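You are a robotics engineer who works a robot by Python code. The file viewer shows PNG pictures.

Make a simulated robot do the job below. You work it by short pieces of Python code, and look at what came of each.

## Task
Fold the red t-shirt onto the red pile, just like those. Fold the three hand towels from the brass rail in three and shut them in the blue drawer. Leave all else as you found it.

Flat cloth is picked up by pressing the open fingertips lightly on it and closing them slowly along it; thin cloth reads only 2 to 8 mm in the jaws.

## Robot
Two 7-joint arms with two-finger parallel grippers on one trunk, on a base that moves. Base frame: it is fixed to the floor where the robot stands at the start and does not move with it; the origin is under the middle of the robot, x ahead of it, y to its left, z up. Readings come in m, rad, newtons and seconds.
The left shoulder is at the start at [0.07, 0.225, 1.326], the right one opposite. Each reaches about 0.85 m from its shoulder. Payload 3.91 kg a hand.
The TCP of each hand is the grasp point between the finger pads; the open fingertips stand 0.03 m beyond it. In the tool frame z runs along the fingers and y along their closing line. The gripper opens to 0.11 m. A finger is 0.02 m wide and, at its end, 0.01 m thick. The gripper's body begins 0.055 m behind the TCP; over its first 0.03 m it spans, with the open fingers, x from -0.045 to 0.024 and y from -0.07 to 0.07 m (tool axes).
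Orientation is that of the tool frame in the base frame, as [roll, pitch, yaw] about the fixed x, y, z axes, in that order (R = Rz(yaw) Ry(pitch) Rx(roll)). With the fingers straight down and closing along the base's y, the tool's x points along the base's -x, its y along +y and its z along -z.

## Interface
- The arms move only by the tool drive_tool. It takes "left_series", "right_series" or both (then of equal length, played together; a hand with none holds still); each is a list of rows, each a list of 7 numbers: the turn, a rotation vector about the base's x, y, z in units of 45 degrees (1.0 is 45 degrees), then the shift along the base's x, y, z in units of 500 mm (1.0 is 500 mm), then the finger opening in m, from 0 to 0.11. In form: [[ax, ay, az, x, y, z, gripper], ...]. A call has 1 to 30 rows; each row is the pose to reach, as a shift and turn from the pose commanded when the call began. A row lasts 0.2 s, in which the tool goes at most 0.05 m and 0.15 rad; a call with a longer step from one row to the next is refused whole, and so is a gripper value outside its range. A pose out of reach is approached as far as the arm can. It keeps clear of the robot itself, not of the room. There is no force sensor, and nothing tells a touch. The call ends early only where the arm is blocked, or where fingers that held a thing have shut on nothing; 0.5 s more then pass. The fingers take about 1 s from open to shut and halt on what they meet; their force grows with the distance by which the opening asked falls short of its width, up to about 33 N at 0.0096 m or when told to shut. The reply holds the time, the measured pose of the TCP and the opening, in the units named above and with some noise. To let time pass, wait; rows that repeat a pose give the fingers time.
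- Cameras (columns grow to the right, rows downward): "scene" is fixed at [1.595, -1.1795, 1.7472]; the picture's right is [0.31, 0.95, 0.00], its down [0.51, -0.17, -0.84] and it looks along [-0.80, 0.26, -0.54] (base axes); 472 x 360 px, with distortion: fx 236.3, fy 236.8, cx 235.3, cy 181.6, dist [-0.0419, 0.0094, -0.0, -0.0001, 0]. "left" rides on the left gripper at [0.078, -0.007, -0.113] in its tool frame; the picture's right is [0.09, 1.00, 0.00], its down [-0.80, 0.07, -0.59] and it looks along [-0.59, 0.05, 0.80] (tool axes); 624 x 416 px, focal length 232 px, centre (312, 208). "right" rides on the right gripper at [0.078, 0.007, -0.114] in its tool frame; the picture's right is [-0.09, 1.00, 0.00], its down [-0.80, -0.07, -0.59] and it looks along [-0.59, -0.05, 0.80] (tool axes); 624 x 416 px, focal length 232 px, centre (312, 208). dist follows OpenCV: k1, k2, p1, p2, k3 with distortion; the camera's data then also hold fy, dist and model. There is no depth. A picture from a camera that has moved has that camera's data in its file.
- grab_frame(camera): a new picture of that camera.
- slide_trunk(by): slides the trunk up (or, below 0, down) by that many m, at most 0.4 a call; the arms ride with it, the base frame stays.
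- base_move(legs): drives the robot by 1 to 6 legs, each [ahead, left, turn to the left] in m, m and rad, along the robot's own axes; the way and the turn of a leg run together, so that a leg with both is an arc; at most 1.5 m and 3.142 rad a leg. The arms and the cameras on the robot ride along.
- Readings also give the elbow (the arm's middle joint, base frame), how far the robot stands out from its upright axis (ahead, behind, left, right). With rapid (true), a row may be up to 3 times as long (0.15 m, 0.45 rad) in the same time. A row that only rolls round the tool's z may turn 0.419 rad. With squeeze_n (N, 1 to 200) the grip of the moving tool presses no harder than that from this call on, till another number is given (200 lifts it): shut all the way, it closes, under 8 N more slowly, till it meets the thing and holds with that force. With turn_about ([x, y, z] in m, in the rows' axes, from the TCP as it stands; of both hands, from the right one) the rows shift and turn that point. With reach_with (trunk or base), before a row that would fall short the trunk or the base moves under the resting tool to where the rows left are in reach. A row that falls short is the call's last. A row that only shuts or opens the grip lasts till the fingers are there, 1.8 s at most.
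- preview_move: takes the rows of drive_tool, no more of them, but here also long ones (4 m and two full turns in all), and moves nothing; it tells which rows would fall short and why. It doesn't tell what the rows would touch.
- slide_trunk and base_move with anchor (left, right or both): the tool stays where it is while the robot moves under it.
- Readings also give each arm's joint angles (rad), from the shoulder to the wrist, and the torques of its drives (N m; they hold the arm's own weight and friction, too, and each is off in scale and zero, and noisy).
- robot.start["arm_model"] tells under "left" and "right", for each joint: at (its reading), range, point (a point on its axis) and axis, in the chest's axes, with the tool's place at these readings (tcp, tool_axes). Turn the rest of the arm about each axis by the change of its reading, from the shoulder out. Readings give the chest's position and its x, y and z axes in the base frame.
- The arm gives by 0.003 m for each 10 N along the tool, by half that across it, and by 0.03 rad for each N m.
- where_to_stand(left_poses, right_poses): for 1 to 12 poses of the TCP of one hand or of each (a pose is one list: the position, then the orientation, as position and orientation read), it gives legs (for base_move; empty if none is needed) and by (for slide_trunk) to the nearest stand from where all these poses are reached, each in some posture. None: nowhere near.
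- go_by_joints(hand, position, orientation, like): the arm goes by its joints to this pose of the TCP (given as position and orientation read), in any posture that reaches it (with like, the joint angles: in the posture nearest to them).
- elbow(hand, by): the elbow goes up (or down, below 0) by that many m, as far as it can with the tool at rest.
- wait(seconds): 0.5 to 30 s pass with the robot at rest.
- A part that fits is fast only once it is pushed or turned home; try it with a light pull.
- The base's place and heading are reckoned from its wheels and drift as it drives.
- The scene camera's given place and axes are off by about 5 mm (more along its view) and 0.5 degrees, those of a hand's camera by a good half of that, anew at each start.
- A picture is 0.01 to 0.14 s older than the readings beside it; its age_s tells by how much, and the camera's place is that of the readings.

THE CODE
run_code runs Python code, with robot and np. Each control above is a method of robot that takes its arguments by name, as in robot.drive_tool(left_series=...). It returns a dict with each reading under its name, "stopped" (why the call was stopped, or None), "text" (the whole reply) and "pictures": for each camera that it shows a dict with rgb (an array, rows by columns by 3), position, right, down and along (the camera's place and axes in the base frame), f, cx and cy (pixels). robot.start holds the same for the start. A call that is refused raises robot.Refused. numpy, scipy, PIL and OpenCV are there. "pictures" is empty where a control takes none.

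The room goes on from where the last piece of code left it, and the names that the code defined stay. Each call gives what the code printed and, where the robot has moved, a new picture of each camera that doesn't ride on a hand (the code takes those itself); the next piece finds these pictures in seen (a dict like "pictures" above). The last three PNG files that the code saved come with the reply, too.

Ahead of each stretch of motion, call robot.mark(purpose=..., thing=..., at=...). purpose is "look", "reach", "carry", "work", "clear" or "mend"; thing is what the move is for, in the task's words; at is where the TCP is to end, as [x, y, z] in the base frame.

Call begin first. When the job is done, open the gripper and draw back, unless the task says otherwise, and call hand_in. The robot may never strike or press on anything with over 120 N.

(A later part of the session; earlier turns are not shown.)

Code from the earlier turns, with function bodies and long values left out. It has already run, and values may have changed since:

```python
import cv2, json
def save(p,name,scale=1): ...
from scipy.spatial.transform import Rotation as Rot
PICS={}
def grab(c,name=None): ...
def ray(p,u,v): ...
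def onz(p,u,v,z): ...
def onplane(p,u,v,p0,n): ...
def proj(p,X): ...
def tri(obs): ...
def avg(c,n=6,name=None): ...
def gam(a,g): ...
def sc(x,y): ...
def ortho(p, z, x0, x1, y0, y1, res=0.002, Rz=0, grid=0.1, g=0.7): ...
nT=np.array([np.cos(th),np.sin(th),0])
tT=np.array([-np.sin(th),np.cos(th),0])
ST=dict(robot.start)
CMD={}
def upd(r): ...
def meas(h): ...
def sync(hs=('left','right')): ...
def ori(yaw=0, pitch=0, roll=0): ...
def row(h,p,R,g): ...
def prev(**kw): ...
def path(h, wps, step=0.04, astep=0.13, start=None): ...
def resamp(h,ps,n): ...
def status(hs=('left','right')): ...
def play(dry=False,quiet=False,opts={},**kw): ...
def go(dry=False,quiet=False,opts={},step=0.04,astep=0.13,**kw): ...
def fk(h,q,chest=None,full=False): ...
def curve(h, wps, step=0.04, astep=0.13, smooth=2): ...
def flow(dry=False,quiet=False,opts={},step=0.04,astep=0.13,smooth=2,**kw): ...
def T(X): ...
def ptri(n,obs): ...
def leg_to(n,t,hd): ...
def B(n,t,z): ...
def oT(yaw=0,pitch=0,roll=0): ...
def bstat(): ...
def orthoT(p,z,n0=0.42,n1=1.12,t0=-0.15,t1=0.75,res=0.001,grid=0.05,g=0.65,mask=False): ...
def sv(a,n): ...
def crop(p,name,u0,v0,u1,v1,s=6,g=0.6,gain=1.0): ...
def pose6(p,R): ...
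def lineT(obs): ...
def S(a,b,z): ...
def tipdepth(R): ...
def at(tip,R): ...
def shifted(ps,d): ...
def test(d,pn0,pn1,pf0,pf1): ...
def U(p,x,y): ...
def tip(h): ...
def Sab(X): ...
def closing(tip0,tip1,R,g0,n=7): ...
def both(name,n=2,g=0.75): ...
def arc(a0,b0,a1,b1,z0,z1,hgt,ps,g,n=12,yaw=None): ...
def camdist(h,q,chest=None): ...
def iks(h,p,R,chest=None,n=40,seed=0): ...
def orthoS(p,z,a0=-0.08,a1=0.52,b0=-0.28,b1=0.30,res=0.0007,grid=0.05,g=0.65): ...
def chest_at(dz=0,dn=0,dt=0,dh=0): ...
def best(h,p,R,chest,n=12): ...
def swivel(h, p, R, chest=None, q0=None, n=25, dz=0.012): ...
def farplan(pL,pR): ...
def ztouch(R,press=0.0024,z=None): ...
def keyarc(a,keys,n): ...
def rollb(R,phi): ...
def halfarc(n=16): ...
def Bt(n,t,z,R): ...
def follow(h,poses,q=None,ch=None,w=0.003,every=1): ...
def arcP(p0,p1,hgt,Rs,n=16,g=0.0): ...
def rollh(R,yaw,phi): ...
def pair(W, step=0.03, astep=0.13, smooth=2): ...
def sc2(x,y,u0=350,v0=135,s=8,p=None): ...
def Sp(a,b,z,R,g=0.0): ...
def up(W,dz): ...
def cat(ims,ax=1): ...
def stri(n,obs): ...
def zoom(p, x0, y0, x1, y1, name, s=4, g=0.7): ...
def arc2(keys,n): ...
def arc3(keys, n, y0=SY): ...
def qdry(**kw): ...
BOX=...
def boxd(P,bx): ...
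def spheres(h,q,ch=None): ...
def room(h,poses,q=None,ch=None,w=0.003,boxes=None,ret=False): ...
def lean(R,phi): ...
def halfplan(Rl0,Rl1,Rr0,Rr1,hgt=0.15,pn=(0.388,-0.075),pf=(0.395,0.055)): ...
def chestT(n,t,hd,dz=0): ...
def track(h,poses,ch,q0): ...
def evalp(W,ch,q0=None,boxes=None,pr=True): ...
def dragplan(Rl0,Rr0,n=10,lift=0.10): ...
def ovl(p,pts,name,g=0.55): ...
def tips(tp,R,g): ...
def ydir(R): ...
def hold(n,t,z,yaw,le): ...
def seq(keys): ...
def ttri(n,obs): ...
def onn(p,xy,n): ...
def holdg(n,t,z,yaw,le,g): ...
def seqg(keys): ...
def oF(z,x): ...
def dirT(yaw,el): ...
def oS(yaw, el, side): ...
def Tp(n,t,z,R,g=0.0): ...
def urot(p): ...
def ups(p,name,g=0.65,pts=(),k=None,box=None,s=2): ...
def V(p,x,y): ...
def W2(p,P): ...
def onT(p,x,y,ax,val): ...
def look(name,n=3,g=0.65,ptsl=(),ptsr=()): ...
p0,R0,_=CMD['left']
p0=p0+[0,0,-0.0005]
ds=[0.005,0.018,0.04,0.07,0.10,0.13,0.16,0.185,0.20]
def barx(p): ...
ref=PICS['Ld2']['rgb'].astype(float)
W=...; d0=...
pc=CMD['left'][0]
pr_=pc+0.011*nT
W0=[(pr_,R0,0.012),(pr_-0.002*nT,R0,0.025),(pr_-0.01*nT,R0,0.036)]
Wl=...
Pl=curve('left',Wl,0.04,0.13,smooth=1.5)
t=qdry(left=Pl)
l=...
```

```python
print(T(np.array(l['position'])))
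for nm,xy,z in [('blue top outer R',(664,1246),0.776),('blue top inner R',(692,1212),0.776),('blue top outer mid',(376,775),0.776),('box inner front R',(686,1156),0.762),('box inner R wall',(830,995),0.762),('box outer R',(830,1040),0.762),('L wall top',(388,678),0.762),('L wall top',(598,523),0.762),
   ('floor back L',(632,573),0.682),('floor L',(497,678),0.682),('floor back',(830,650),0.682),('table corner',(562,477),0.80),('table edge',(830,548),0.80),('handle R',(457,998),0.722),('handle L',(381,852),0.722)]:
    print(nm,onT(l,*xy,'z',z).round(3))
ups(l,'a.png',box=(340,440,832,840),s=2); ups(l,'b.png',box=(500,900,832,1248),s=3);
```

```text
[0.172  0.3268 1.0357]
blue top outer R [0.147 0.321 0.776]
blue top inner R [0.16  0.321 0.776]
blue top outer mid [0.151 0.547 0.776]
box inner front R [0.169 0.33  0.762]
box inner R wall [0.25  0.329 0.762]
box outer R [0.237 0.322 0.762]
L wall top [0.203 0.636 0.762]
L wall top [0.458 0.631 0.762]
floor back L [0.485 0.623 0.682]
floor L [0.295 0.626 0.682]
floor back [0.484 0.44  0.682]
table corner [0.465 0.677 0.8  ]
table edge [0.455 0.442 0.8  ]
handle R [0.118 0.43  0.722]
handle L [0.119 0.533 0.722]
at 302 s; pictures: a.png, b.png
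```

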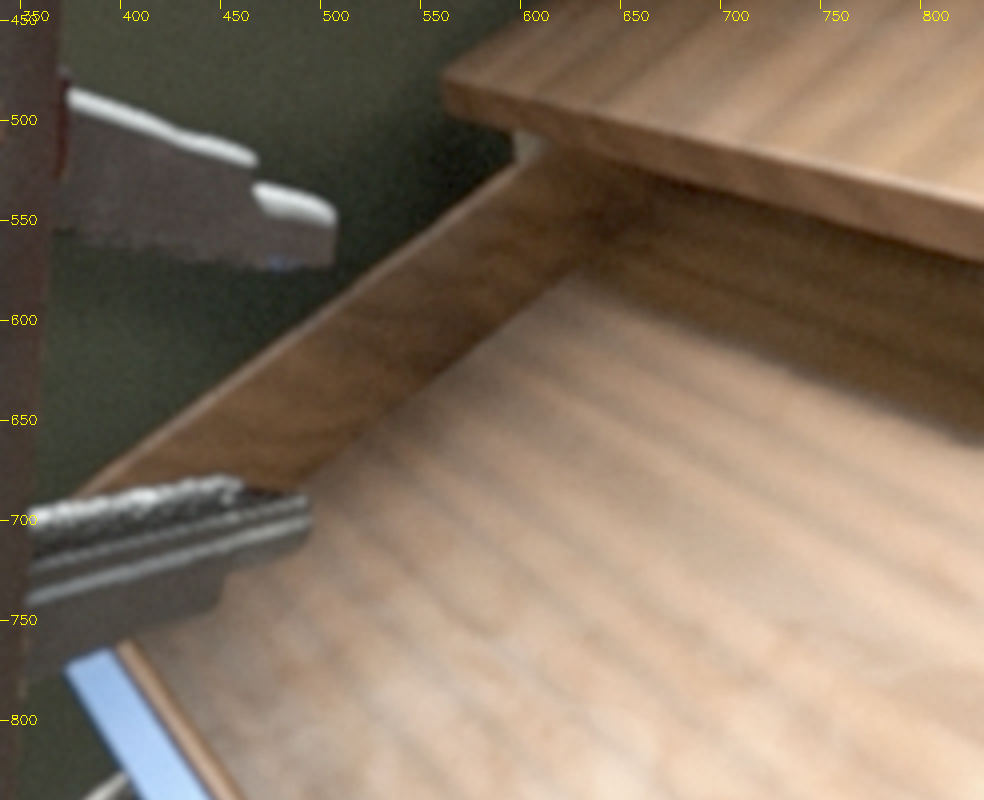

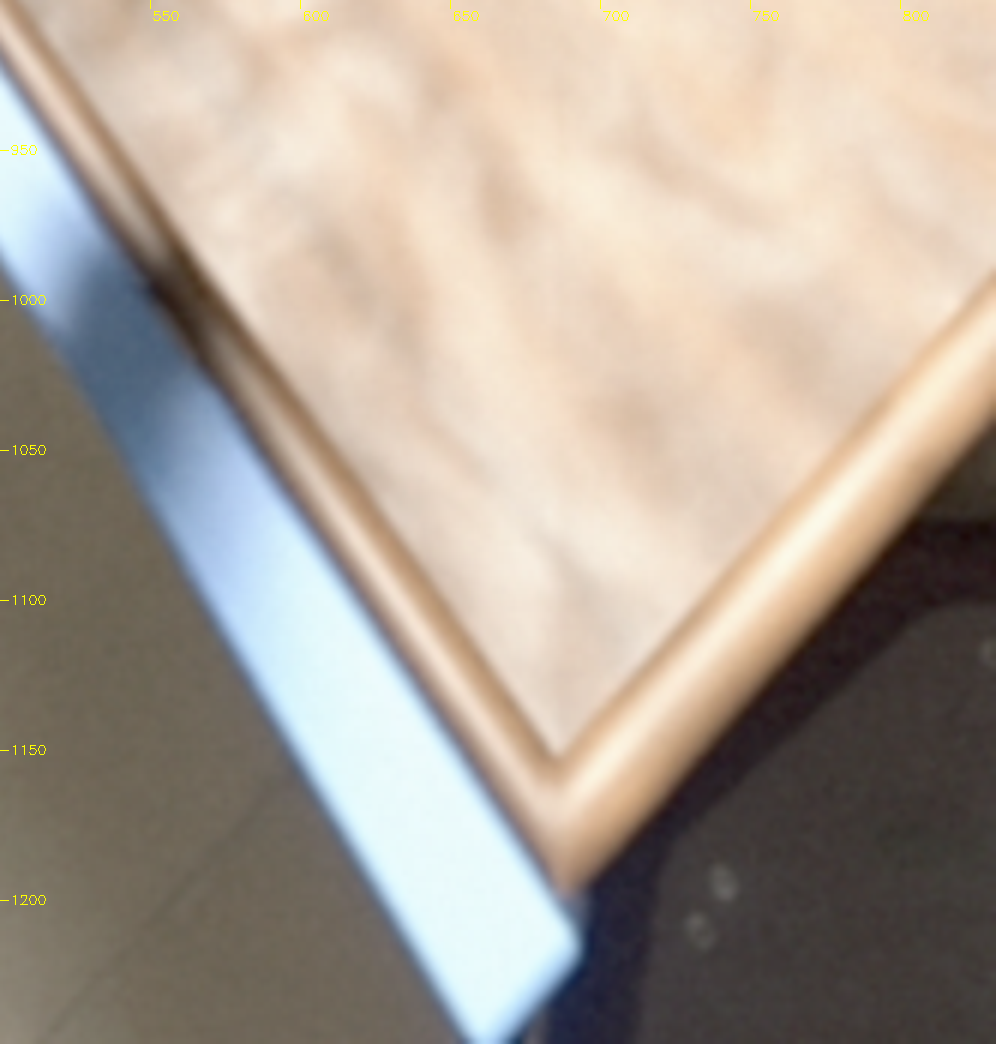

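```python
BOX.update({'table':((0.46,-0.097,0.66),(1.085,0.69,0.80)),'pile':((0.70,0.42,0.8),(0.89,0.68,0.885)),'towels':((-0.12,0.60,1.19),(0.81,0.68,1.445))})
def lin(W,n=4):
    out=[W[0]]
    for a,b in zip(W[:-1],W[1:]):
        rv=(b[1]*a[1].inv()).as_rotvec()
        out+=[(a[0]+(b[0]-a[0])*i/n,Rot.from_rotvec(rv*i/n)*a[1],b[2]) for i in range(1,n+1)]
    return out
def rc(bn,bt,hd,f,s,z,yaw,el,side,g=0.0):
    # robot-centred pose: f ahead, s left of the base axis
    c,s_=np.cos(np.radians(hd)),np.sin(np.radians(hd))
    return Tp(bn+c*f-s_*s,bt+s_*f+c*s,z,oS(hd+yaw,el,side),g)
ch=chestT(0.21,0.07,55)
for sl,sr in [(-1,1),(1,-1)]:
    print('sides',sl,sr)
    W={'left':lin([tuple(CMD['left']),Tp(0.42,0.46,1.0,oS(45,0,sl)),Tp(0.53,0.55,1.12,oS(62,45,sl)),Tp(0.555,0.62,1.21,oS(62,50,sl)),Tp(0.52,0.53,1.27,oS(55,20,sl)),rc(.21,.07,55,0.46,0.115,1.34,0,-15,sl)],3),
       'right':lin([tuple(CMD['right']),Tp(0.72,0.48,1.11,oS(80,30,sr)),Tp(0.765,0.55,1.12,oS(75,45,sr)),Tp(0.775,0.62,1.21,oS(75,50,sr)),Tp(0.72,0.47,1.27,oS(65,20,sr)),rc(.21,.07,55,0.46,-0.115,1.34,0,-15,sr)],3)}
    Q=evalp(W,ch)
    for h in Q: print('     ',h,[Q[h][i].round(1).tolist() for i in (6,9,15)],[T(fk(h,Q[h][i],ch,True)[2][3]).round(2).tolist() for i in (6,9,15)])
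    ch0=chestT(0.15,0.12,0)
    keys=[(0.46,1.34,-15),(0.37,1.29,-30),(0.50,1.13,-45),(0.66,0.95,-60),(0.60,0.92,-55),(0.51,0.83,-45),(0.40,0.90,-70),(0.36,0.81,-88),(0.50,0.93,-85),(0.64,0.83,-85)]
    W={'left':lin([rc(.15,.12,0,f,0.115,z,0,e,sl) for f,z,e in keys],2),'right':lin([rc(.15,.12,0,f,-0.115,z,0,e,sr) for f,z,e in keys],2)}
    Q=evalp(W,ch0,{h:Q[h][-1] for h in Q})
    for h in Q: print('     ',h,[Q[h][i].round(1).tolist() for i in (2,6,14,18)],[T(fk(h,Q[h][i],ch0,True)[2][3]).round(2).tolist() for i in (2,6,14,18)])
```

```text
sides -1 1
   left err 0.0554 @ 15 cam 0.11 {}
   right err 0.0539 @ 15 cam 0.109 {'shelf': (0.039, 'hand', 9)}
   arms (np.float64(-0.01), 'cam', 'cam', 15)
      left [[0.4, -0.1, -1.0, 1.0, 1.4, 0.7, 2.0], [0.6, -0.1, -0.9, 1.0, 1.2, 0.6, 2.0], [0.3, -0.4, -0.8, 2.5, 1.4, -0.6, 0.2]] [[0.18, 0.32, 1.05], [0.2, 0.37, 1.08], [0.22, 0.25, 1.06]]
      right [[0.5, 0.0, 0.1, 0.7, -0.7, 1.0, 1.2], [0.9, 0.0, 0.0, 0.5, -0.6, 1.1, 1.3], [0.2, -0.4, -0.8, 2.5, 1.4, -0.6, 0.2]] [[0.55, 0.13, 1.08], [0.58, 0.19, 1.14], [0.38, 0.13, 1.06]]
   left err 0.1122 @ 2 cam 0.11 {'shelf': (0.015, 'hand', 6)}
   right err 0.1111 @ 2 cam 0.11 {'shelf': (0.015, 'hand', 6)}
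   arms (np.float64(-0.097), 'fore', 'fore', 2)
      left [[-0.3, -0.4, -1.3, 2.5, 1.4, 0.1, 0.3], [0.5, -0.4, -0.1, 1.3, 1.0, -1.1, 0.7], [-0.2, -0.4, -0.3, 1.7, 1.4, -1.2, 0.3], [0.7, -0.2, -0.1, 0.7, 0.6, -1.3, 1.2]] [[0.16, 0.22, 1.06], [0.37, 0.23, 1.09], [0.18, 0.23, 1.05], [0.43, 0.28, 1.12]]
      right [[-0.3, -0.4, -1.3, 2.5, 1.4, 0.1, 0.3], [0.5, -0.4, -0.1, 1.3, 1.0, -1.1, 0.7], [-0.2, -0.4, -0.3, 1.7, 1.4, -1.2, 0.3], [0.7, -0.2, -0.1, 0.7, 0.5, -1.3, 1.2]] [[0.16, 0.02, 1.06], [0.37, 0.0, 1.09], [0.18, 0.01, 1.05], [0.43, -0.04, 1.12]]
sides 1 -1
   left err 0.0554 @ 15 cam 0.105 {}
   right err 0.3856 @ 15 cam 0.109 {'shelf': (-0.007, 'cam', 9), 'pile': (0.024, 'wrist', 3), 'towels': (0.005, 'hand', 15)}
   arms (np.float64(0.07), 'wrist', 'fore', 9)
      left [[0.4, -0.1, -1.0, 0.9, 1.4, 0.6, -1.0], [0.6, -0.1, -1.0, 0.9, 1.3, 0.5, -1.1], [0.3, -0.4, -0.8, 2.5, 1.4, -0.6, -2.9]] [[0.18, 0.33, 1.06], [0.2, 0.38, 1.09], [0.22, 0.25, 1.06]]
      right [[0.9, -0.1, 2.5, 0.1, -1.2, -1.2, 3.0], [1.1, -0.2, 2.5, 0.1, -1.1, -1.1, 2.9], [1.1, -0.4, 2.5, 0.1, -1.4, -0.8, 2.7]] [[0.55, 0.19, 1.13], [0.55, 0.22, 1.17], [0.5, 0.25, 1.18]]
   left err 0.1121 @ 2 cam 0.094 {'shelf': (0.015, 'hand', 6)}
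   right err 0.4641 @ 2 cam 0.071 {'shelf': (-0.036, 'hand', 0), 'table': (0.006, 'hand', 10)}
   arms (np.float64(0.061), 'fore', 'fore', 5)
      left [[-0.3, -0.4, -1.3, 2.5, 1.4, 0.1, -2.9], [0.5, -0.4, -0.1, 1.3, 1.0, -1.1, -2.4], [-0.2, -0.4, -0.3, 1.7, 1.4, -1.2, -2.8], [0.7, -0.2, -0.1, 0.7, 0.6, -1.3, -1.9]] [[0.16, 0.22, 1.06], [0.37, 0.23, 1.09], [0.18, 0.23, 1.05], [0.43, 0.28, 1.12]]
      right [[0.9, -0.4, 2.5, 0.1, -1.4, -1.0, 2.7], [1.4, -0.2, 2.1, 0.1, 1.1, 0.5, 3.0], [1.5, -0.4, 2.5, 1.6, 1.0, -0.1, 1.9], [1.4, -0.3, 2.5, 0.6, 0.7, 0.6, 2.4]] [[0.42, -0.01, 1.13], [0.51, -0.07, 1.26], [0.5, -0.01, 1.3], [0.5, -0.02, 1.27]]
at 302 s; pictures: none, as the robot has not moved
```

```python
Wl=[Tp(0.40,0.46,1.0,oS(45,-5,-1),0.035),Tp(0.525,0.535,1.125,oS(64,38,-1),0.035)]
Wr=[Tp(0.72,0.47,1.11,oS(86,28,1),0.04),Tp(0.762,0.53,1.125,oS(80,38,1),0.035)]
P=pair({'left':Wl,'right':Wr},step=0.045)
t=qdry(**P);print(len(P['left']),t);room('left',P['left']);room('right',P['right']);follow('left',P['left'],every=4)
if 'fall short' not in t:
    robot.mark(purpose='reach',thing='beige hand towel',at=[float(x) for x in B(0.545,0.60,1.19)])
    play(**P,opts={'squeeze_n':200}); l,r=look('t0',5,0.6)
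```

```text
13 every row is in reach
left {}
right {'shelf': (0.054, 'hand', 12)}
   [0.23 0.43 0.96] [-0.11  1.46 -1.24  2.42  0.66 -0.45  2.27] elb [-0.18  0.43  1.27] cam 0.11 e 0.0
   [0.34 0.44 0.99] [-0.09  0.83 -1.26  2.19  1.05 -0.26  1.81] elb [-0.11  0.36  1.11] cam 0.11 e 0.0
   [0.43 0.47 1.05] [ 0.07  0.39 -1.22  1.8   1.21  0.07  1.72] elb [0.   0.33 1.04] cam 0.11 e 0.0
   [0.51 0.51 1.11] [ 0.31 -0.04 -1.08  1.19  1.36  0.47  1.87] elb [0.15 0.32 1.05] cam 0.11 e 0.0
left p [0.2501 0.6846 1.1062] err mm [ 0.8  1.5 -0.3] ang [-0.001  0.002 -0.004] gap 0.0363 elb [0.003, 0.327, 1.038] 
    q [0.216, -0.073, -0.946, 1.265, 1.206, 0.593, 1.773] tau [7.86, -8.95, 0.61, 9.69, 0.38, 0.57, -0.07]
right p [0.4734 0.7806 1.1053] err mm [ 0.7  1.1 -1.2] ang [-0.001  0.002 -0.001] gap 0.0357 elb [0.425, 0.311, 1.057] 
    q [0.394, 0.0, 0.304, 1.03, -0.867, 0.698, 1.318] tau [17.07, -0.05, -0.61, 8.91, -0.41, 0.98, 0.0]
t 306.2 base [0.1603, 0.1515, 1.402] chest [0.1641, 0.1561, 1.3265] out [0.72, 0.26, 0.29, 0.36]
at 306 s; pictures: scene, a.png, b.png
```

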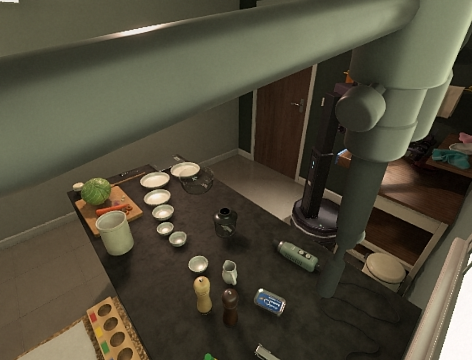

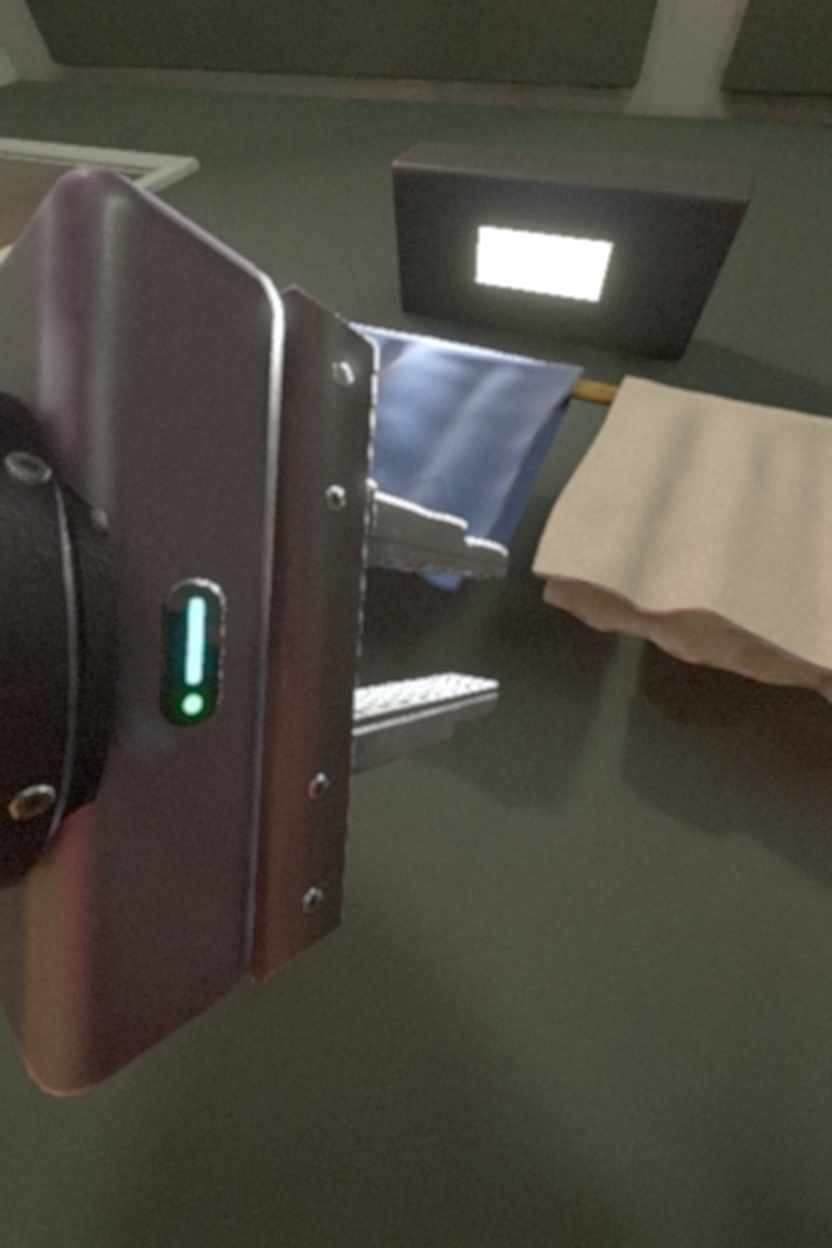

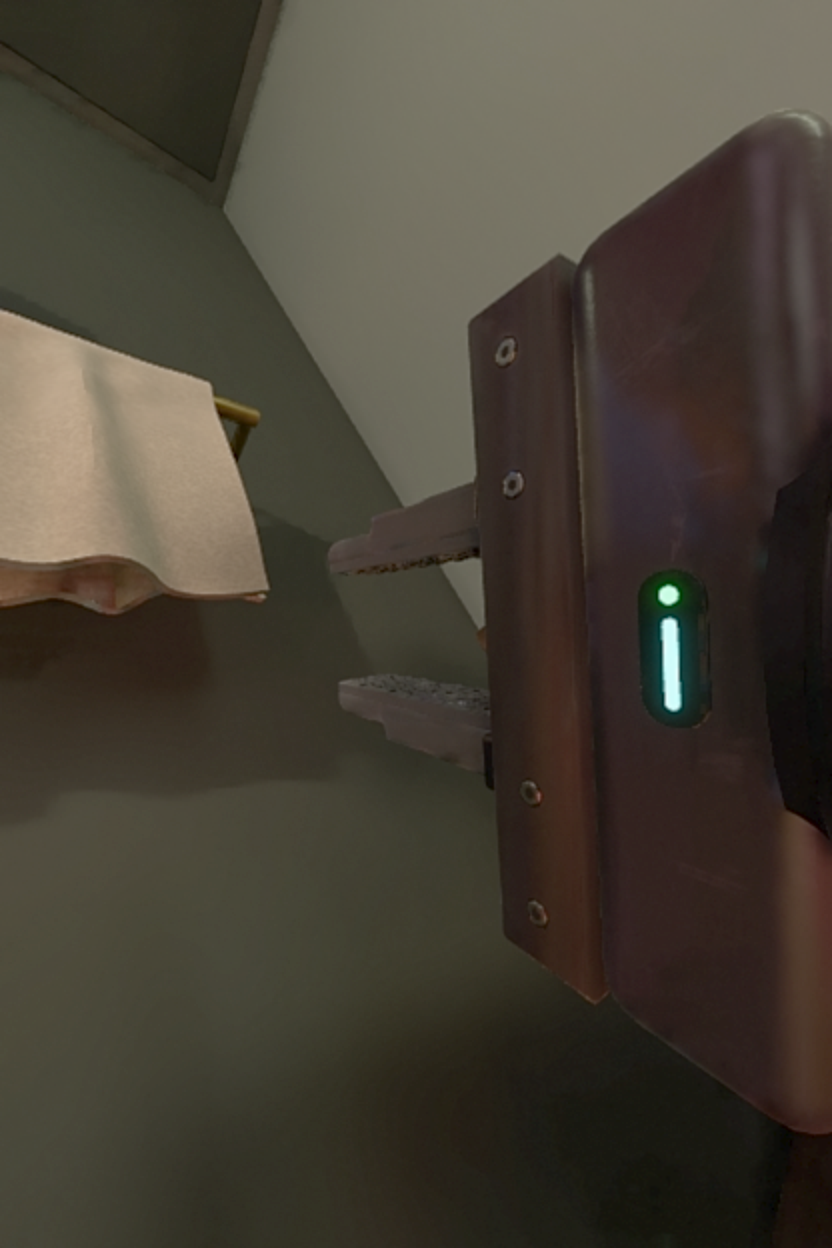

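```python
Rd0=PICS['Rd0'];Ld3=PICS['Ld3']
ttri('front right corner',[V(Rd0,355,583),V(r,269,590)])
ttri('top right',[V(Rd0,312,374),V(r,211,383)])
ttri('rail end',[V(Rd0,348,395),V(r,258,417)])
ups(l,'a.png',box=(480,480,832,730),s=4,g=0.6); ups(r,'b.png',box=(0,480,320,660),s=4,g=0.6); ups(Ld3,'c.png',box=(560,0,720,140),s=6,g=0.6);
print(T(np.array(l['position'])),T(np.array(r['position'])),T(np.array(Ld3['position'])))
```

```text
front right corner [0.782 0.598 1.199] [[0.0, 0.2], [-0.0, -0.4]]
top right [0.802 0.605 1.423] [[-0.0, 0.3], [0.0, -0.4]]
rail end [0.844 0.616 1.418] [[-0.0, 0.3], [0.0, -0.4]]
[0.544  0.3972 1.0424] [0.6656 0.4289 1.0406] [-0.018   0.3935  0.7665]
at 306 s; pictures: a.png, b.png, c.png
```

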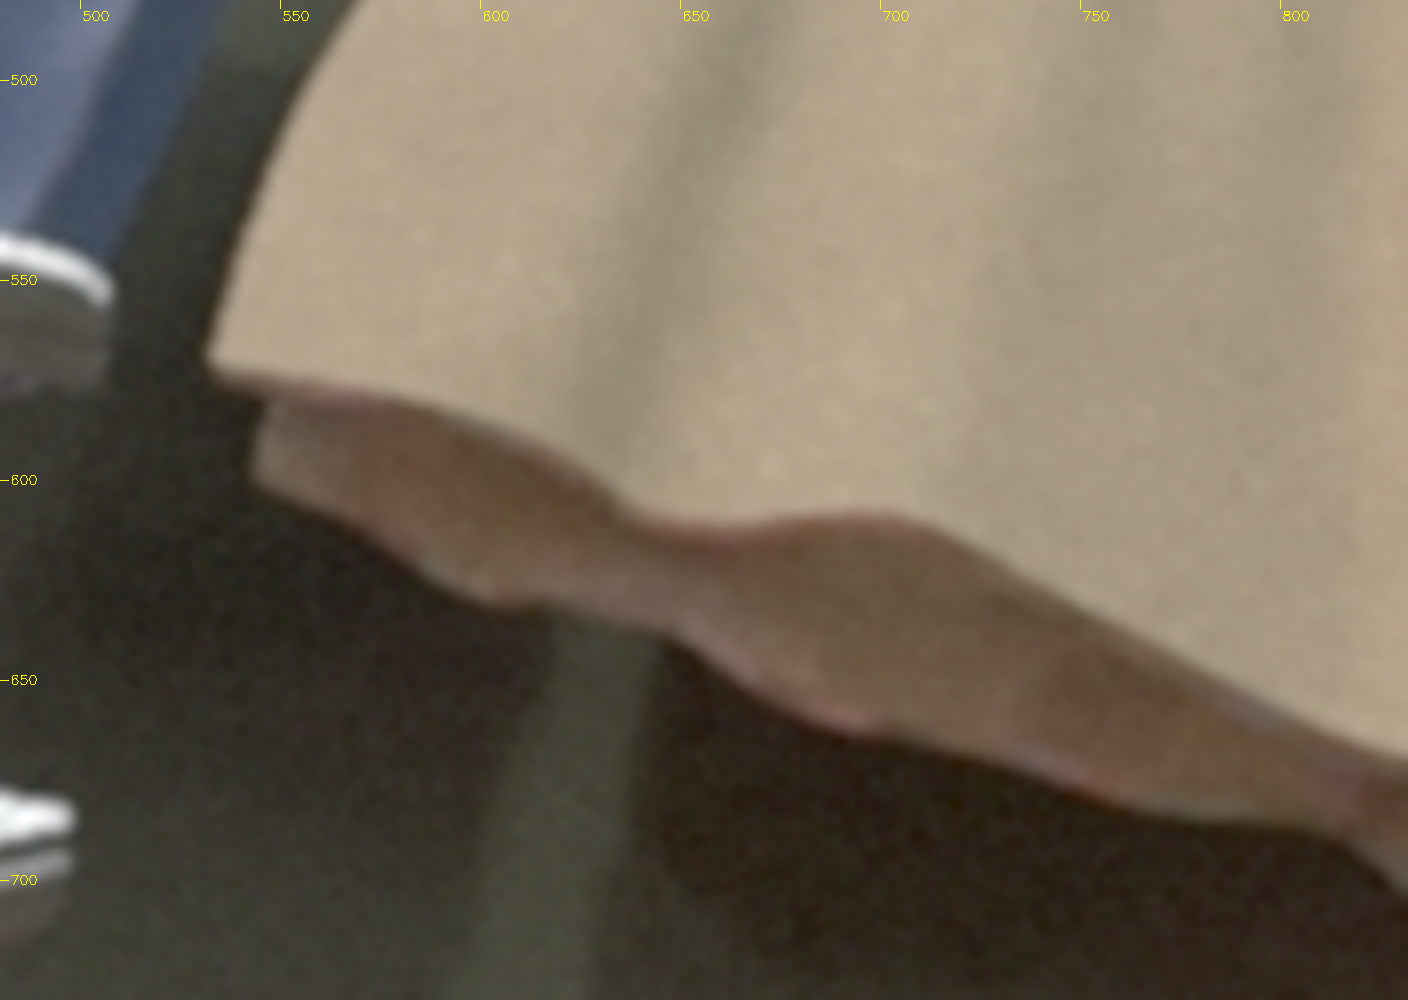

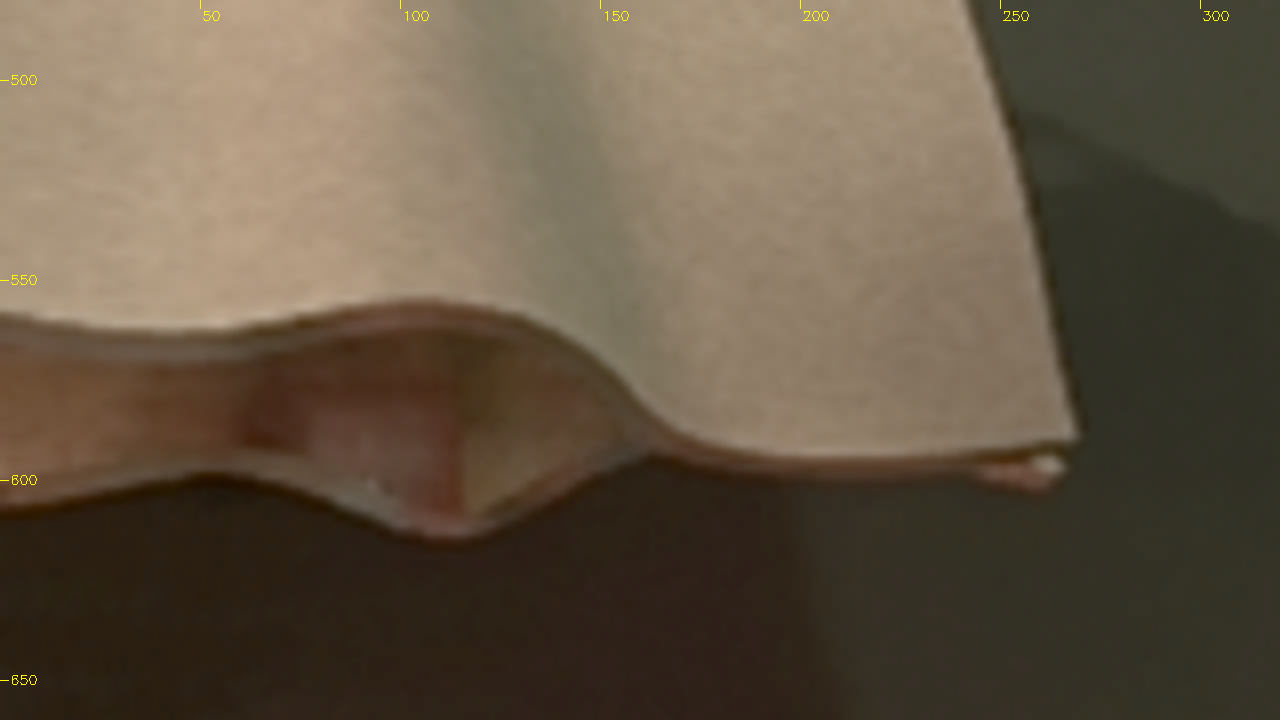

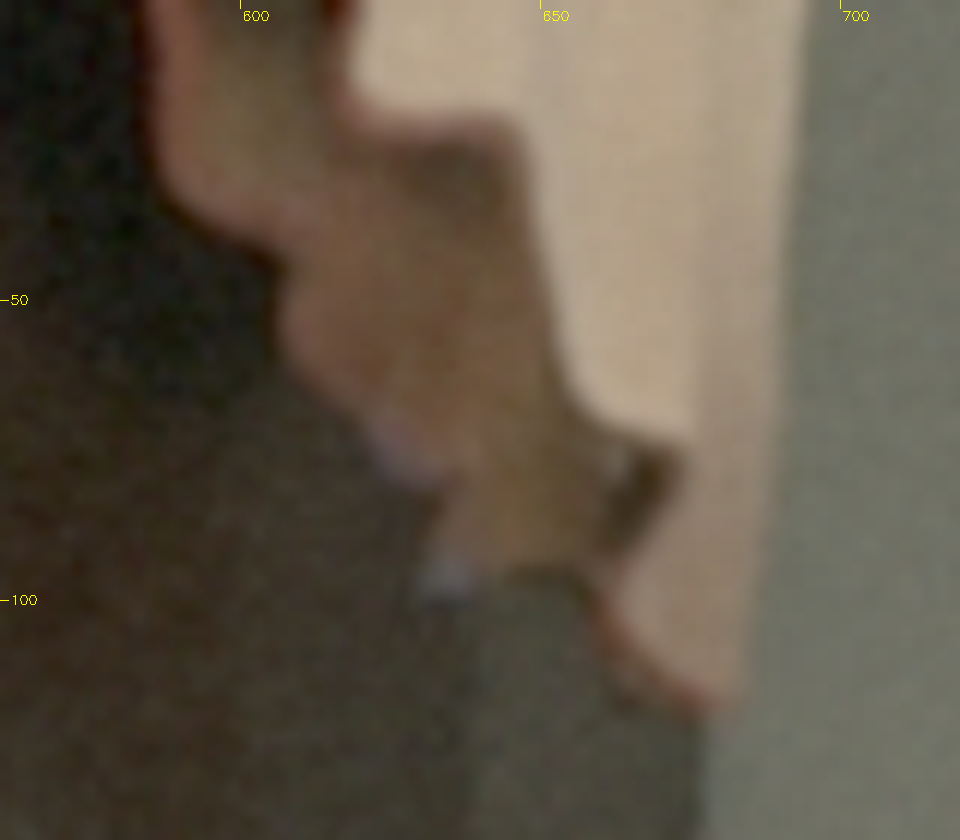

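```python
ups(Rd0,'a.png',box=(0,520,380,640),s=4,g=0.6);
def curveT(p,pts,z): return np.array([onT(p,x,y,'z',z) for x,y in pts])
fr_r=[(0,560),(50,564),(107,556),(140,563),(165,587),(200,595),(245,594),(269,589)]
bk_r=[(0,607),(55,597),(85,604),(112,613),(140,603),(162,594),(245,598),(264,600)]
fr_l=[(533,572),(580,578),(615,591),(640,609),(670,611),(700,608),(750,632),(800,661),(830,669)]
bk_l=[(543,600),(575,615),(602,630),(645,636),(690,661),(740,673),(770,683),(810,686),(830,702)]
for z in (1.199,):
    print('front R',curveT(r,fr_r,z)[:,:2].round(3).tolist()); print('front L',curveT(l,fr_l,z)[:,:2].round(3).tolist())
for z in (1.19,1.20,1.21):
    print(z,'back R',curveT(r,bk_r,z)[:,:2].round(3).tolist()); print(z,'back L',curveT(l,bk_l,z)[:,:2].round(3).tolist())
print('top left',onT(l,626,376,'t',0.605),'blue top right',onT(l,584,367,'t',0.605))
```

```text
front R [[0.675, 0.593], [0.69, 0.593], [0.707, 0.585], [0.719, 0.587], [0.732, 0.601], [0.749, 0.605], [0.771, 0.603], [0.782, 0.597]]
front L [[0.533, 0.592], [0.556, 0.585], [0.573, 0.586], [0.588, 0.593], [0.6, 0.588], [0.609, 0.579], [0.633, 0.584], [0.659, 0.592], [0.671, 0.591]]
1.19 back R [[0.676, 0.609], [0.692, 0.601], [0.702, 0.605], [0.712, 0.61], [0.721, 0.603], [0.728, 0.596], [0.766, 0.596], [0.776, 0.596]]
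1.19 back L [[0.543, 0.6], [0.561, 0.603], [0.576, 0.608], [0.595, 0.601], [0.62, 0.608], [0.641, 0.604], [0.654, 0.604], [0.666, 0.596], [0.678, 0.602]]
1.2 back R [[0.677, 0.621], [0.693, 0.613], [0.704, 0.617], [0.715, 0.622], [0.725, 0.614], [0.733, 0.607], [0.772, 0.607], [0.783, 0.608]]
1.2 back L [[0.543, 0.614], [0.562, 0.617], [0.578, 0.622], [0.599, 0.615], [0.625, 0.623], [0.647, 0.618], [0.661, 0.618], [0.674, 0.609], [0.687, 0.616]]
1.21 back R [[0.677, 0.633], [0.695, 0.625], [0.707, 0.629], [0.718, 0.635], [0.729, 0.626], [0.737, 0.619], [0.779, 0.618], [0.791, 0.619]]
1.21 back L [[0.543, 0.628], [0.563, 0.631], [0.581, 0.637], [0.602, 0.628], [0.63, 0.637], [0.654, 0.632], [0.669, 0.632], [0.682, 0.623], [0.696, 0.63]]
top left [0.5407 0.605  1.4127] blue top right [0.5091 0.605  1.4125]
at 306 s; pictures: a.png
```

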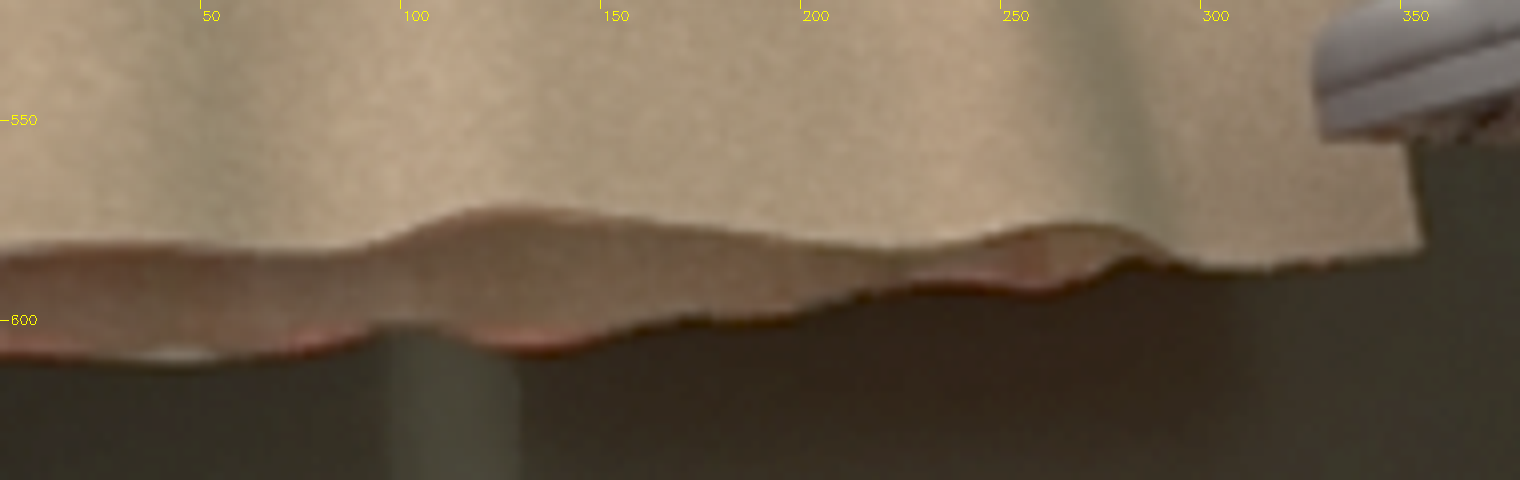

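```python
ttri('back notch',[V(Rd0,262,593),V(r,112,614)])
ttri('back crest',[V(Rd0,232,591),V(r,52,597)])
ttri('front bulge',[V(Rd0,266,576),V(r,107,556)])
ttri('front trough',[V(Rd0,300,586),V(r,185,595)])
ttri('front bulge2',[V(Rd0,128,572),V(l,700,609)])
ttri('back notch2',[V(Rd0,135,608),V(l,765,683)])
ttri('back notch3',[V(Rd0,45,611),V(l,690,662)])
ttri('front trough2',[V(Rd0,80,582),V(l,650,611)])
ttri('Ld3 corner',[V(Ld3,680,118),V(r,269,590),V(Rd0,355,583)])
ups(Ld3,'a.png',box=(560,0,720,140),s=6,g=0.6,pts=[([x],(0,255,0)) for x in (B(*v) for v in curveT(r,fr_r,1.199))]+[([x],(255,255,0)) for x in (B(*v) for v in curveT(r,bk_r,1.21))]+[([x],(0,255,255)) for x in (B(*v) for v in curveT(l,bk_l,1.2))]+[([x],(255,0,255)) for x in (B(*v) for v in curveT(l,fr_l,1.199))]);
```

```text
back notch [0.719 0.64  1.214] [[-0.0, -0.0], [0.0, -0.0]]
back crest [0.694 0.626 1.211] [[0.1, 0.3], [-0.2, -0.6]]
front bulge [0.709 0.591 1.205] [[-0.1, -0.2], [0.1, 0.4]]
front trough [0.745 0.616 1.207] [[0.2, 1.1], [-0.3, -2.0]]
front bulge2 [0.625 0.617 1.228] [[1.7, -2.5], [2.8, -1.8]]
back notch2 [0.63  0.567 1.171] [[-5.7, 5.0], [-9.9, 3.1]]
back notch3 [0.594 0.549 1.161] [[-10.6, 9.5], [-16.3, 3.5]]
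front trough2 [0.601 0.623 1.223] [[0.4, -0.6], [0.6, -0.4]]
Ld3 corner [0.789 0.61  1.206] [[-1.1, -0.7], [-3.0, -0.3], [0.8, 0.2]]
at 306 s; pictures: a.png
```

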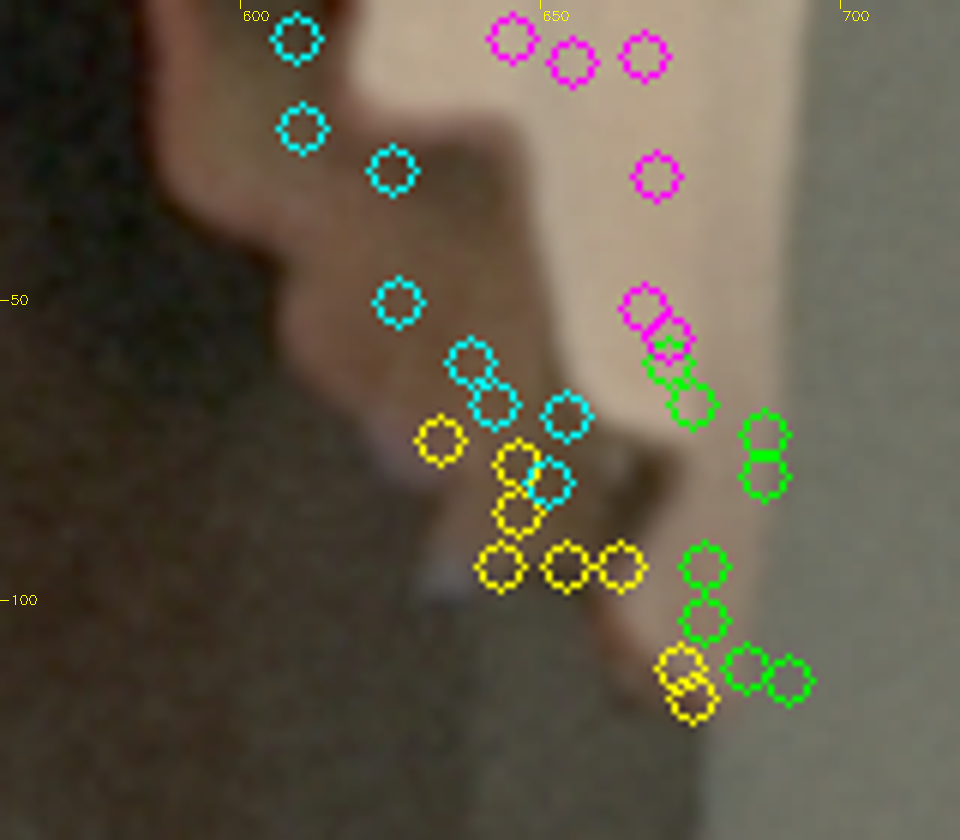

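```python
RL=oS(66,50,-1);RR=oS(80,50,1)
P=pair({'left':[Tp(0.550,0.582,1.178,RL,0.03)],'right':[Tp(0.727,0.585,1.178,RR,0.03)]},step=0.03)
t=qdry(**P);print(len(P['left']),t);room('left',P['left']);room('right',P['right'])
if 'fall short' in t:
    P=pair({'left':[Tp(0.550,0.582,1.178,RL,0.03)],'right':[Tp(0.742,0.585,1.178,RR,0.03)]},step=0.03); t=qdry(**P);print(t)
evalp({h:P[h][-1:] for h in P},None)
```

```text
3 left hand would fall short: row 3 (row 3: the arm would meet the robot's body; short by 0.009 m and 0.017 rad; the last pose is in reach with the trunk moved by -0.05 m; with reach_with the robot looks for a place from which the rows are in reach)
left {}
right {'shelf': (0.065, 'hand', 0)}
left hand would fall short: row 3 (row 3: the arm would meet the robot's body; short by 0.009 m and 0.017 rad; the last pose is in reach with the trunk moved by -0.05 m; with reach_with the robot looks for a place from which the rows are in reach)
   left err 0.0001 @ 0 cam 0.11 {}
   right err 0.0001 @ 0 cam 0.11 {}
   arms (np.float64(0.026), 'cam', 'cam', 0)
at 306 s; pictures: scene
```

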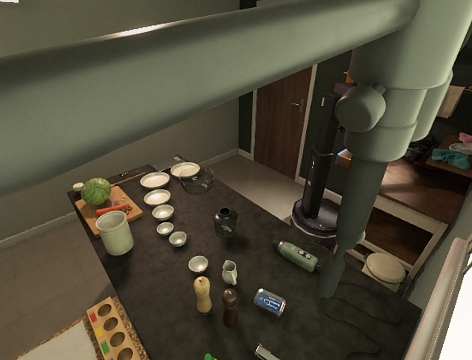

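```python
for yl,el in [(60,50),(56,50),(60,45),(52,48)]:
    RL=oS(yl,el,-1)
    P=pair({'left':[Tp(0.550,0.582,1.178,RL,0.03),Tp(0.556,0.608,1.21,RL,0.03),Tp(0.558,0.608,1.24,RL,0.03)],'right':[Tp(0.727,0.585,1.178,RR,0.03),Tp(0.722,0.605,1.225,RR,0.03),Tp(0.767,0.607,1.238,RR,0.03)]},step=0.02)
    print(yl,el,qdry(**P)[:330])
```

```text
60 50 every row is in reach
56 50 every row is in reach
60 45 every row is in reach
52 48 every row is in reach
at 306 s; pictures: scene
```

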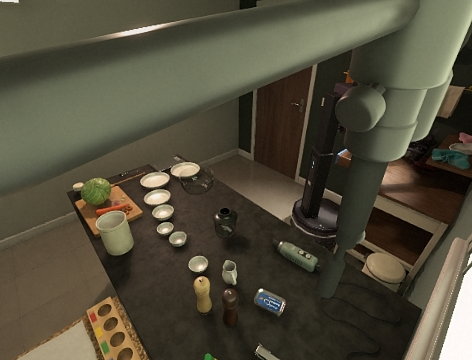

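```python
def oE(hd,e,skew,side): return oS(hd,e,side)*Rot.from_euler('y',skew,degrees=True)
RL=oE(90,52,19,-1);RR=oE(90,50,-5,1)
print(T(RL.as_matrix()[:,2]),T(RR.as_matrix()[:,2]))
P=pair({'left':[Tp(0.552,0.582,1.178,RL,0.03)],'right':[Tp(0.727,0.585,1.178,RR,0.03)]},step=0.03)
ex={'left':[Tp(0.556,0.608,1.21,RL,0.03),Tp(0.560,0.608,1.24,RL,0.03)],'right':[Tp(0.722,0.605,1.225,RR,0.03),Tp(0.767,0.607,1.238,RR,0.03)]}
t=qdry(**{h:P[h]+ex[h] for h in P});print(len(P['left']),t)
if 'fall short' not in t:
    play(**P); l,r=look('t1',5,0.6)
```

```text
[0.3256 0.5821 0.7451] [0.0872 0.6403 0.7631]
4 every row is in reach
left p [0.254  0.7423 1.1551] err mm [ 1.2  1.5 -0.5] ang [-0.    -0.002 -0.002] gap 0.0302 elb [0.022, 0.386, 1.063] 
    q [0.436, -0.101, -0.908, 1.059, 1.213, 0.665, 1.548] tau [10.79, -8.25, 1.75, 8.81, 0.56, 0.47, -0.07]
right p [0.4178 0.8197 1.1543] err mm [ 0.4  0.8 -0.8] ang [-0.002 -0.002  0.001] gap 0.0298 elb [0.425, 0.37, 1.095] 
    q [0.623, -0.024, 0.159, 0.745, -0.873, 0.949, 1.304] tau [20.98, -0.81, -0.45, 8.35, -0.38, 0.9, -0.07]
t 308.2 base [0.1603, 0.1515, 1.402] chest [0.1641, 0.1569, 1.3265] out [0.74, 0.26, 0.28, 0.3]
at 308 s; pictures: scene, a.png, b.png
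```

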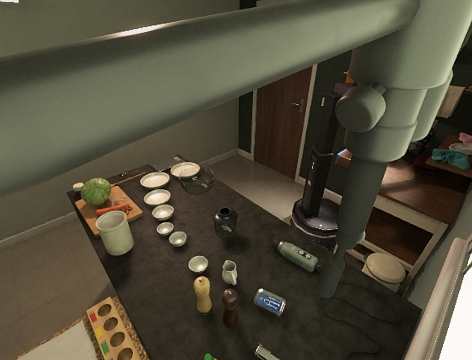

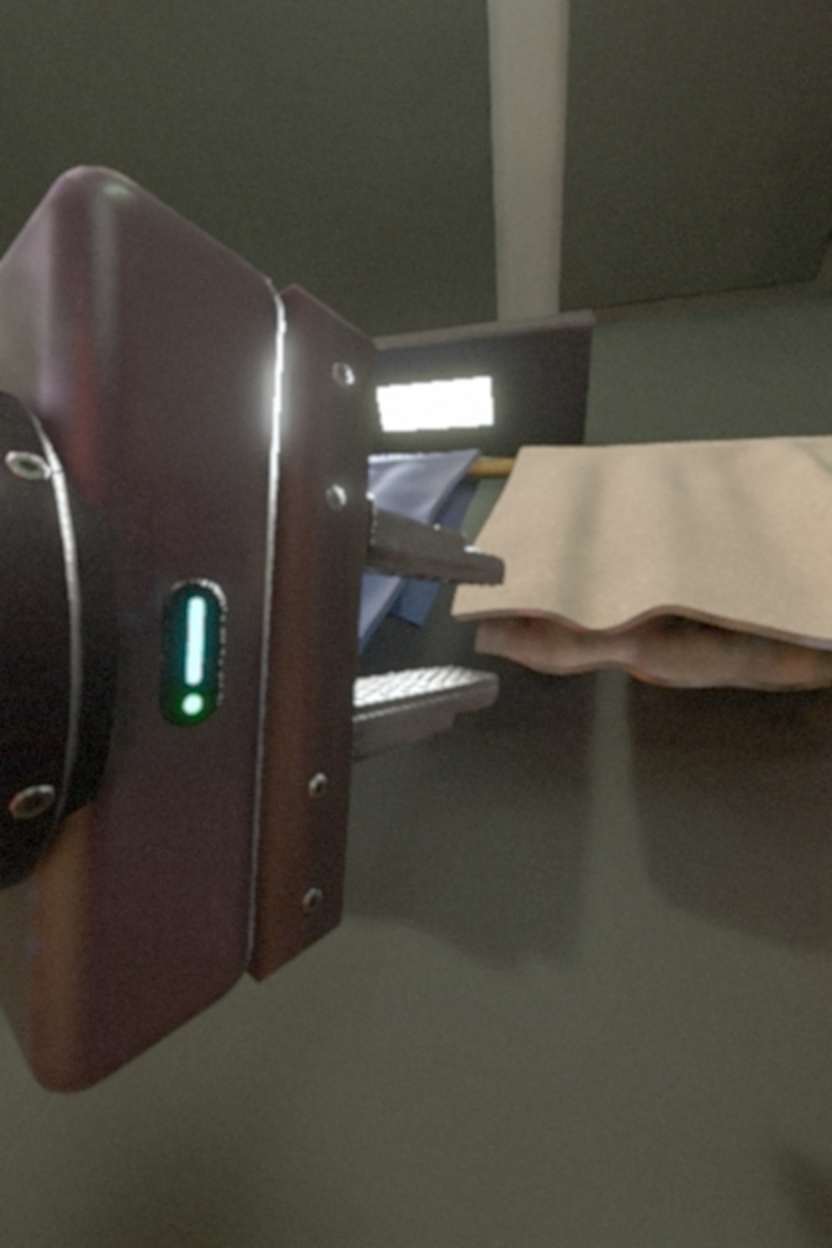

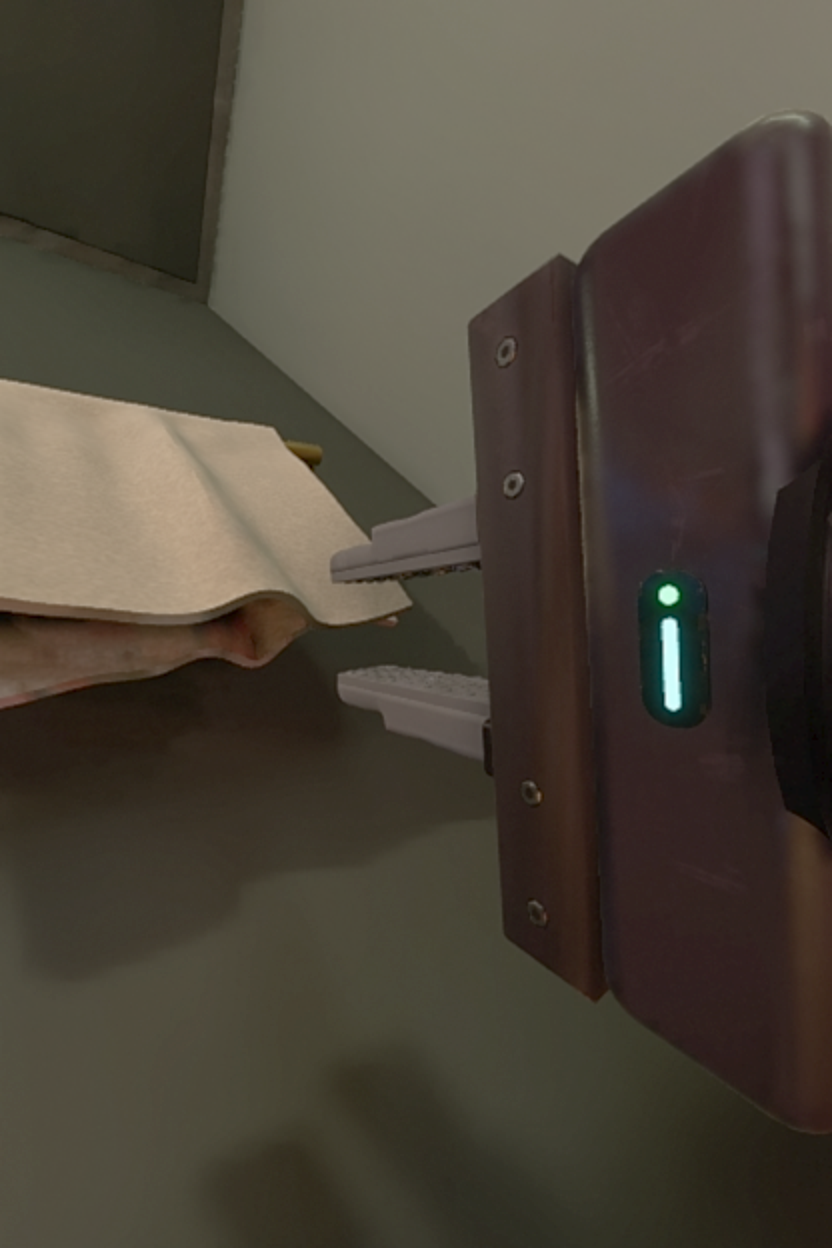

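```python
Lt0,Rt0=PICS['Lt0'],PICS['Rt0']
ttri('front left corner',[V(Lt0,533,572),V(l,452,615)])
ttri('back left corner',[V(Lt0,543,600),V(l,475,650)])
ttri('front trough',[V(Lt0,652,613),V(l,598,630)])
ttri('back notch L',[V(Lt0,603,631),V(l,560,674)])
ttri('top left',[V(Lt0,626,376),V(l,521,447)])
ttri('front right corner',[V(Rd0,355,583),V(Rt0,269,590),V(r,412,604)])
ttri('back right corner',[V(Rt0,265,598),V(r,397,623)])
ttri('back notch',[V(Rd0,262,593),V(Rt0,112,614),V(r,254,667)])
ttri('front bulge',[V(Rd0,266,576),V(Rt0,107,556),V(r,268,590)])
ttri('front trough R',[V(Rd0,300,586),V(Rt0,185,595),V(r,325,623)])
ttri('blue top right',[V(Lt0,584,367),V(l,479,450)])
ttri('blue back right corner',[V(Lt0,455,588),V(l,422,626)])
```

```text
front left corner [0.533 0.611 1.215] [[-0.2, -0.5], [0.4, 0.5]]
back left corner [0.543 0.627 1.21 ] [[-0.2, -0.5], [0.4, 0.5]]
front trough [0.596 0.606 1.209] [[0.2, 1.3], [-0.7, -1.5]]
back notch L [0.582 0.636 1.21 ] [[-0.2, -0.5], [0.3, 0.6]]
top left [0.541 0.608 1.419] [[-0.0, -0.1], [0.0, 0.1]]
front right corner [0.784 0.602 1.202] [[0.7, -0.2], [-0.5, -1.0], [-0.2, 1.5]]
back right corner [0.802 0.634 1.224] [[-0.5, 0.1], [0.6, -0.2]]
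back notch [0.72  0.644 1.216] [[0.4, -0.6], [-0.6, -0.6], [0.3, 1.7]]
front bulge [0.709 0.592 1.206] [[-0.1, -0.2], [-0.3, 0.7], [0.5, -0.4]]
front trough R [0.744 0.616 1.208] [[0.6, 0.7], [0.5, -2.8], [-1.2, 2.0]]
blue top right [0.508 0.611 1.423] [[0.1, 0.2], [-0.1, -0.1]]
blue back right corner [0.512 0.602 1.188] [[-1.0, -14.7], [4.9, 18.3]]
at 308 s; pictures: none, as the robot has not moved
```

```python
Wl=[Tp(0.554,0.599,1.192,RL,0.03),Tp(0.556,0.601,1.21,RL,0.03),Tp(0.558,0.602,1.236,RL,0.028)]
Wr=[Tp(0.757,0.605,1.186,RR,0.03),Tp(0.768,0.611,1.203,RR,0.03),Tp(0.769,0.610,1.227,RR,0.028)]
P=pair({'left':Wl,'right':Wr},step=0.014,smooth=0.8)
t=qdry(**P);print(len(P['left']),t)
if 'fall short' not in t:
    play(**P); l,r=look('t2',3,0.6)
```

```text
7 every row is in reach
left p [0.2498 0.7627 1.2137] err mm [-0.   1.2  0.1] ang [-0.002  0.    -0.002] gap 0.0274 elb [0.001, 0.412, 1.073] 
    q [0.52, -0.014, -0.949, 1.215, 1.154, 0.496, 1.454] tau [11.15, -7.39, 3.35, 9.12, 0.28, 0.46, -0.07]
right p [0.4456 0.8595 1.2042] err mm [0.7 0.2 0.1] ang [-0.004 -0.003  0.001] gap 0.0277 elb [0.444, 0.405, 1.133] 
    q [0.799, 0.017, 0.161, 0.607, -0.831, 0.927, 1.368] tau [23.33, -0.55, -0.03, 8.47, -0.36, 0.97, 0.02]
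t 311.8 base [0.1603, 0.1515, 1.402] chest [0.1643, 0.1574, 1.3272] out [0.78, 0.26, 0.29, 0.32]
at 312 s; pictures: scene, a.png, b.png
```

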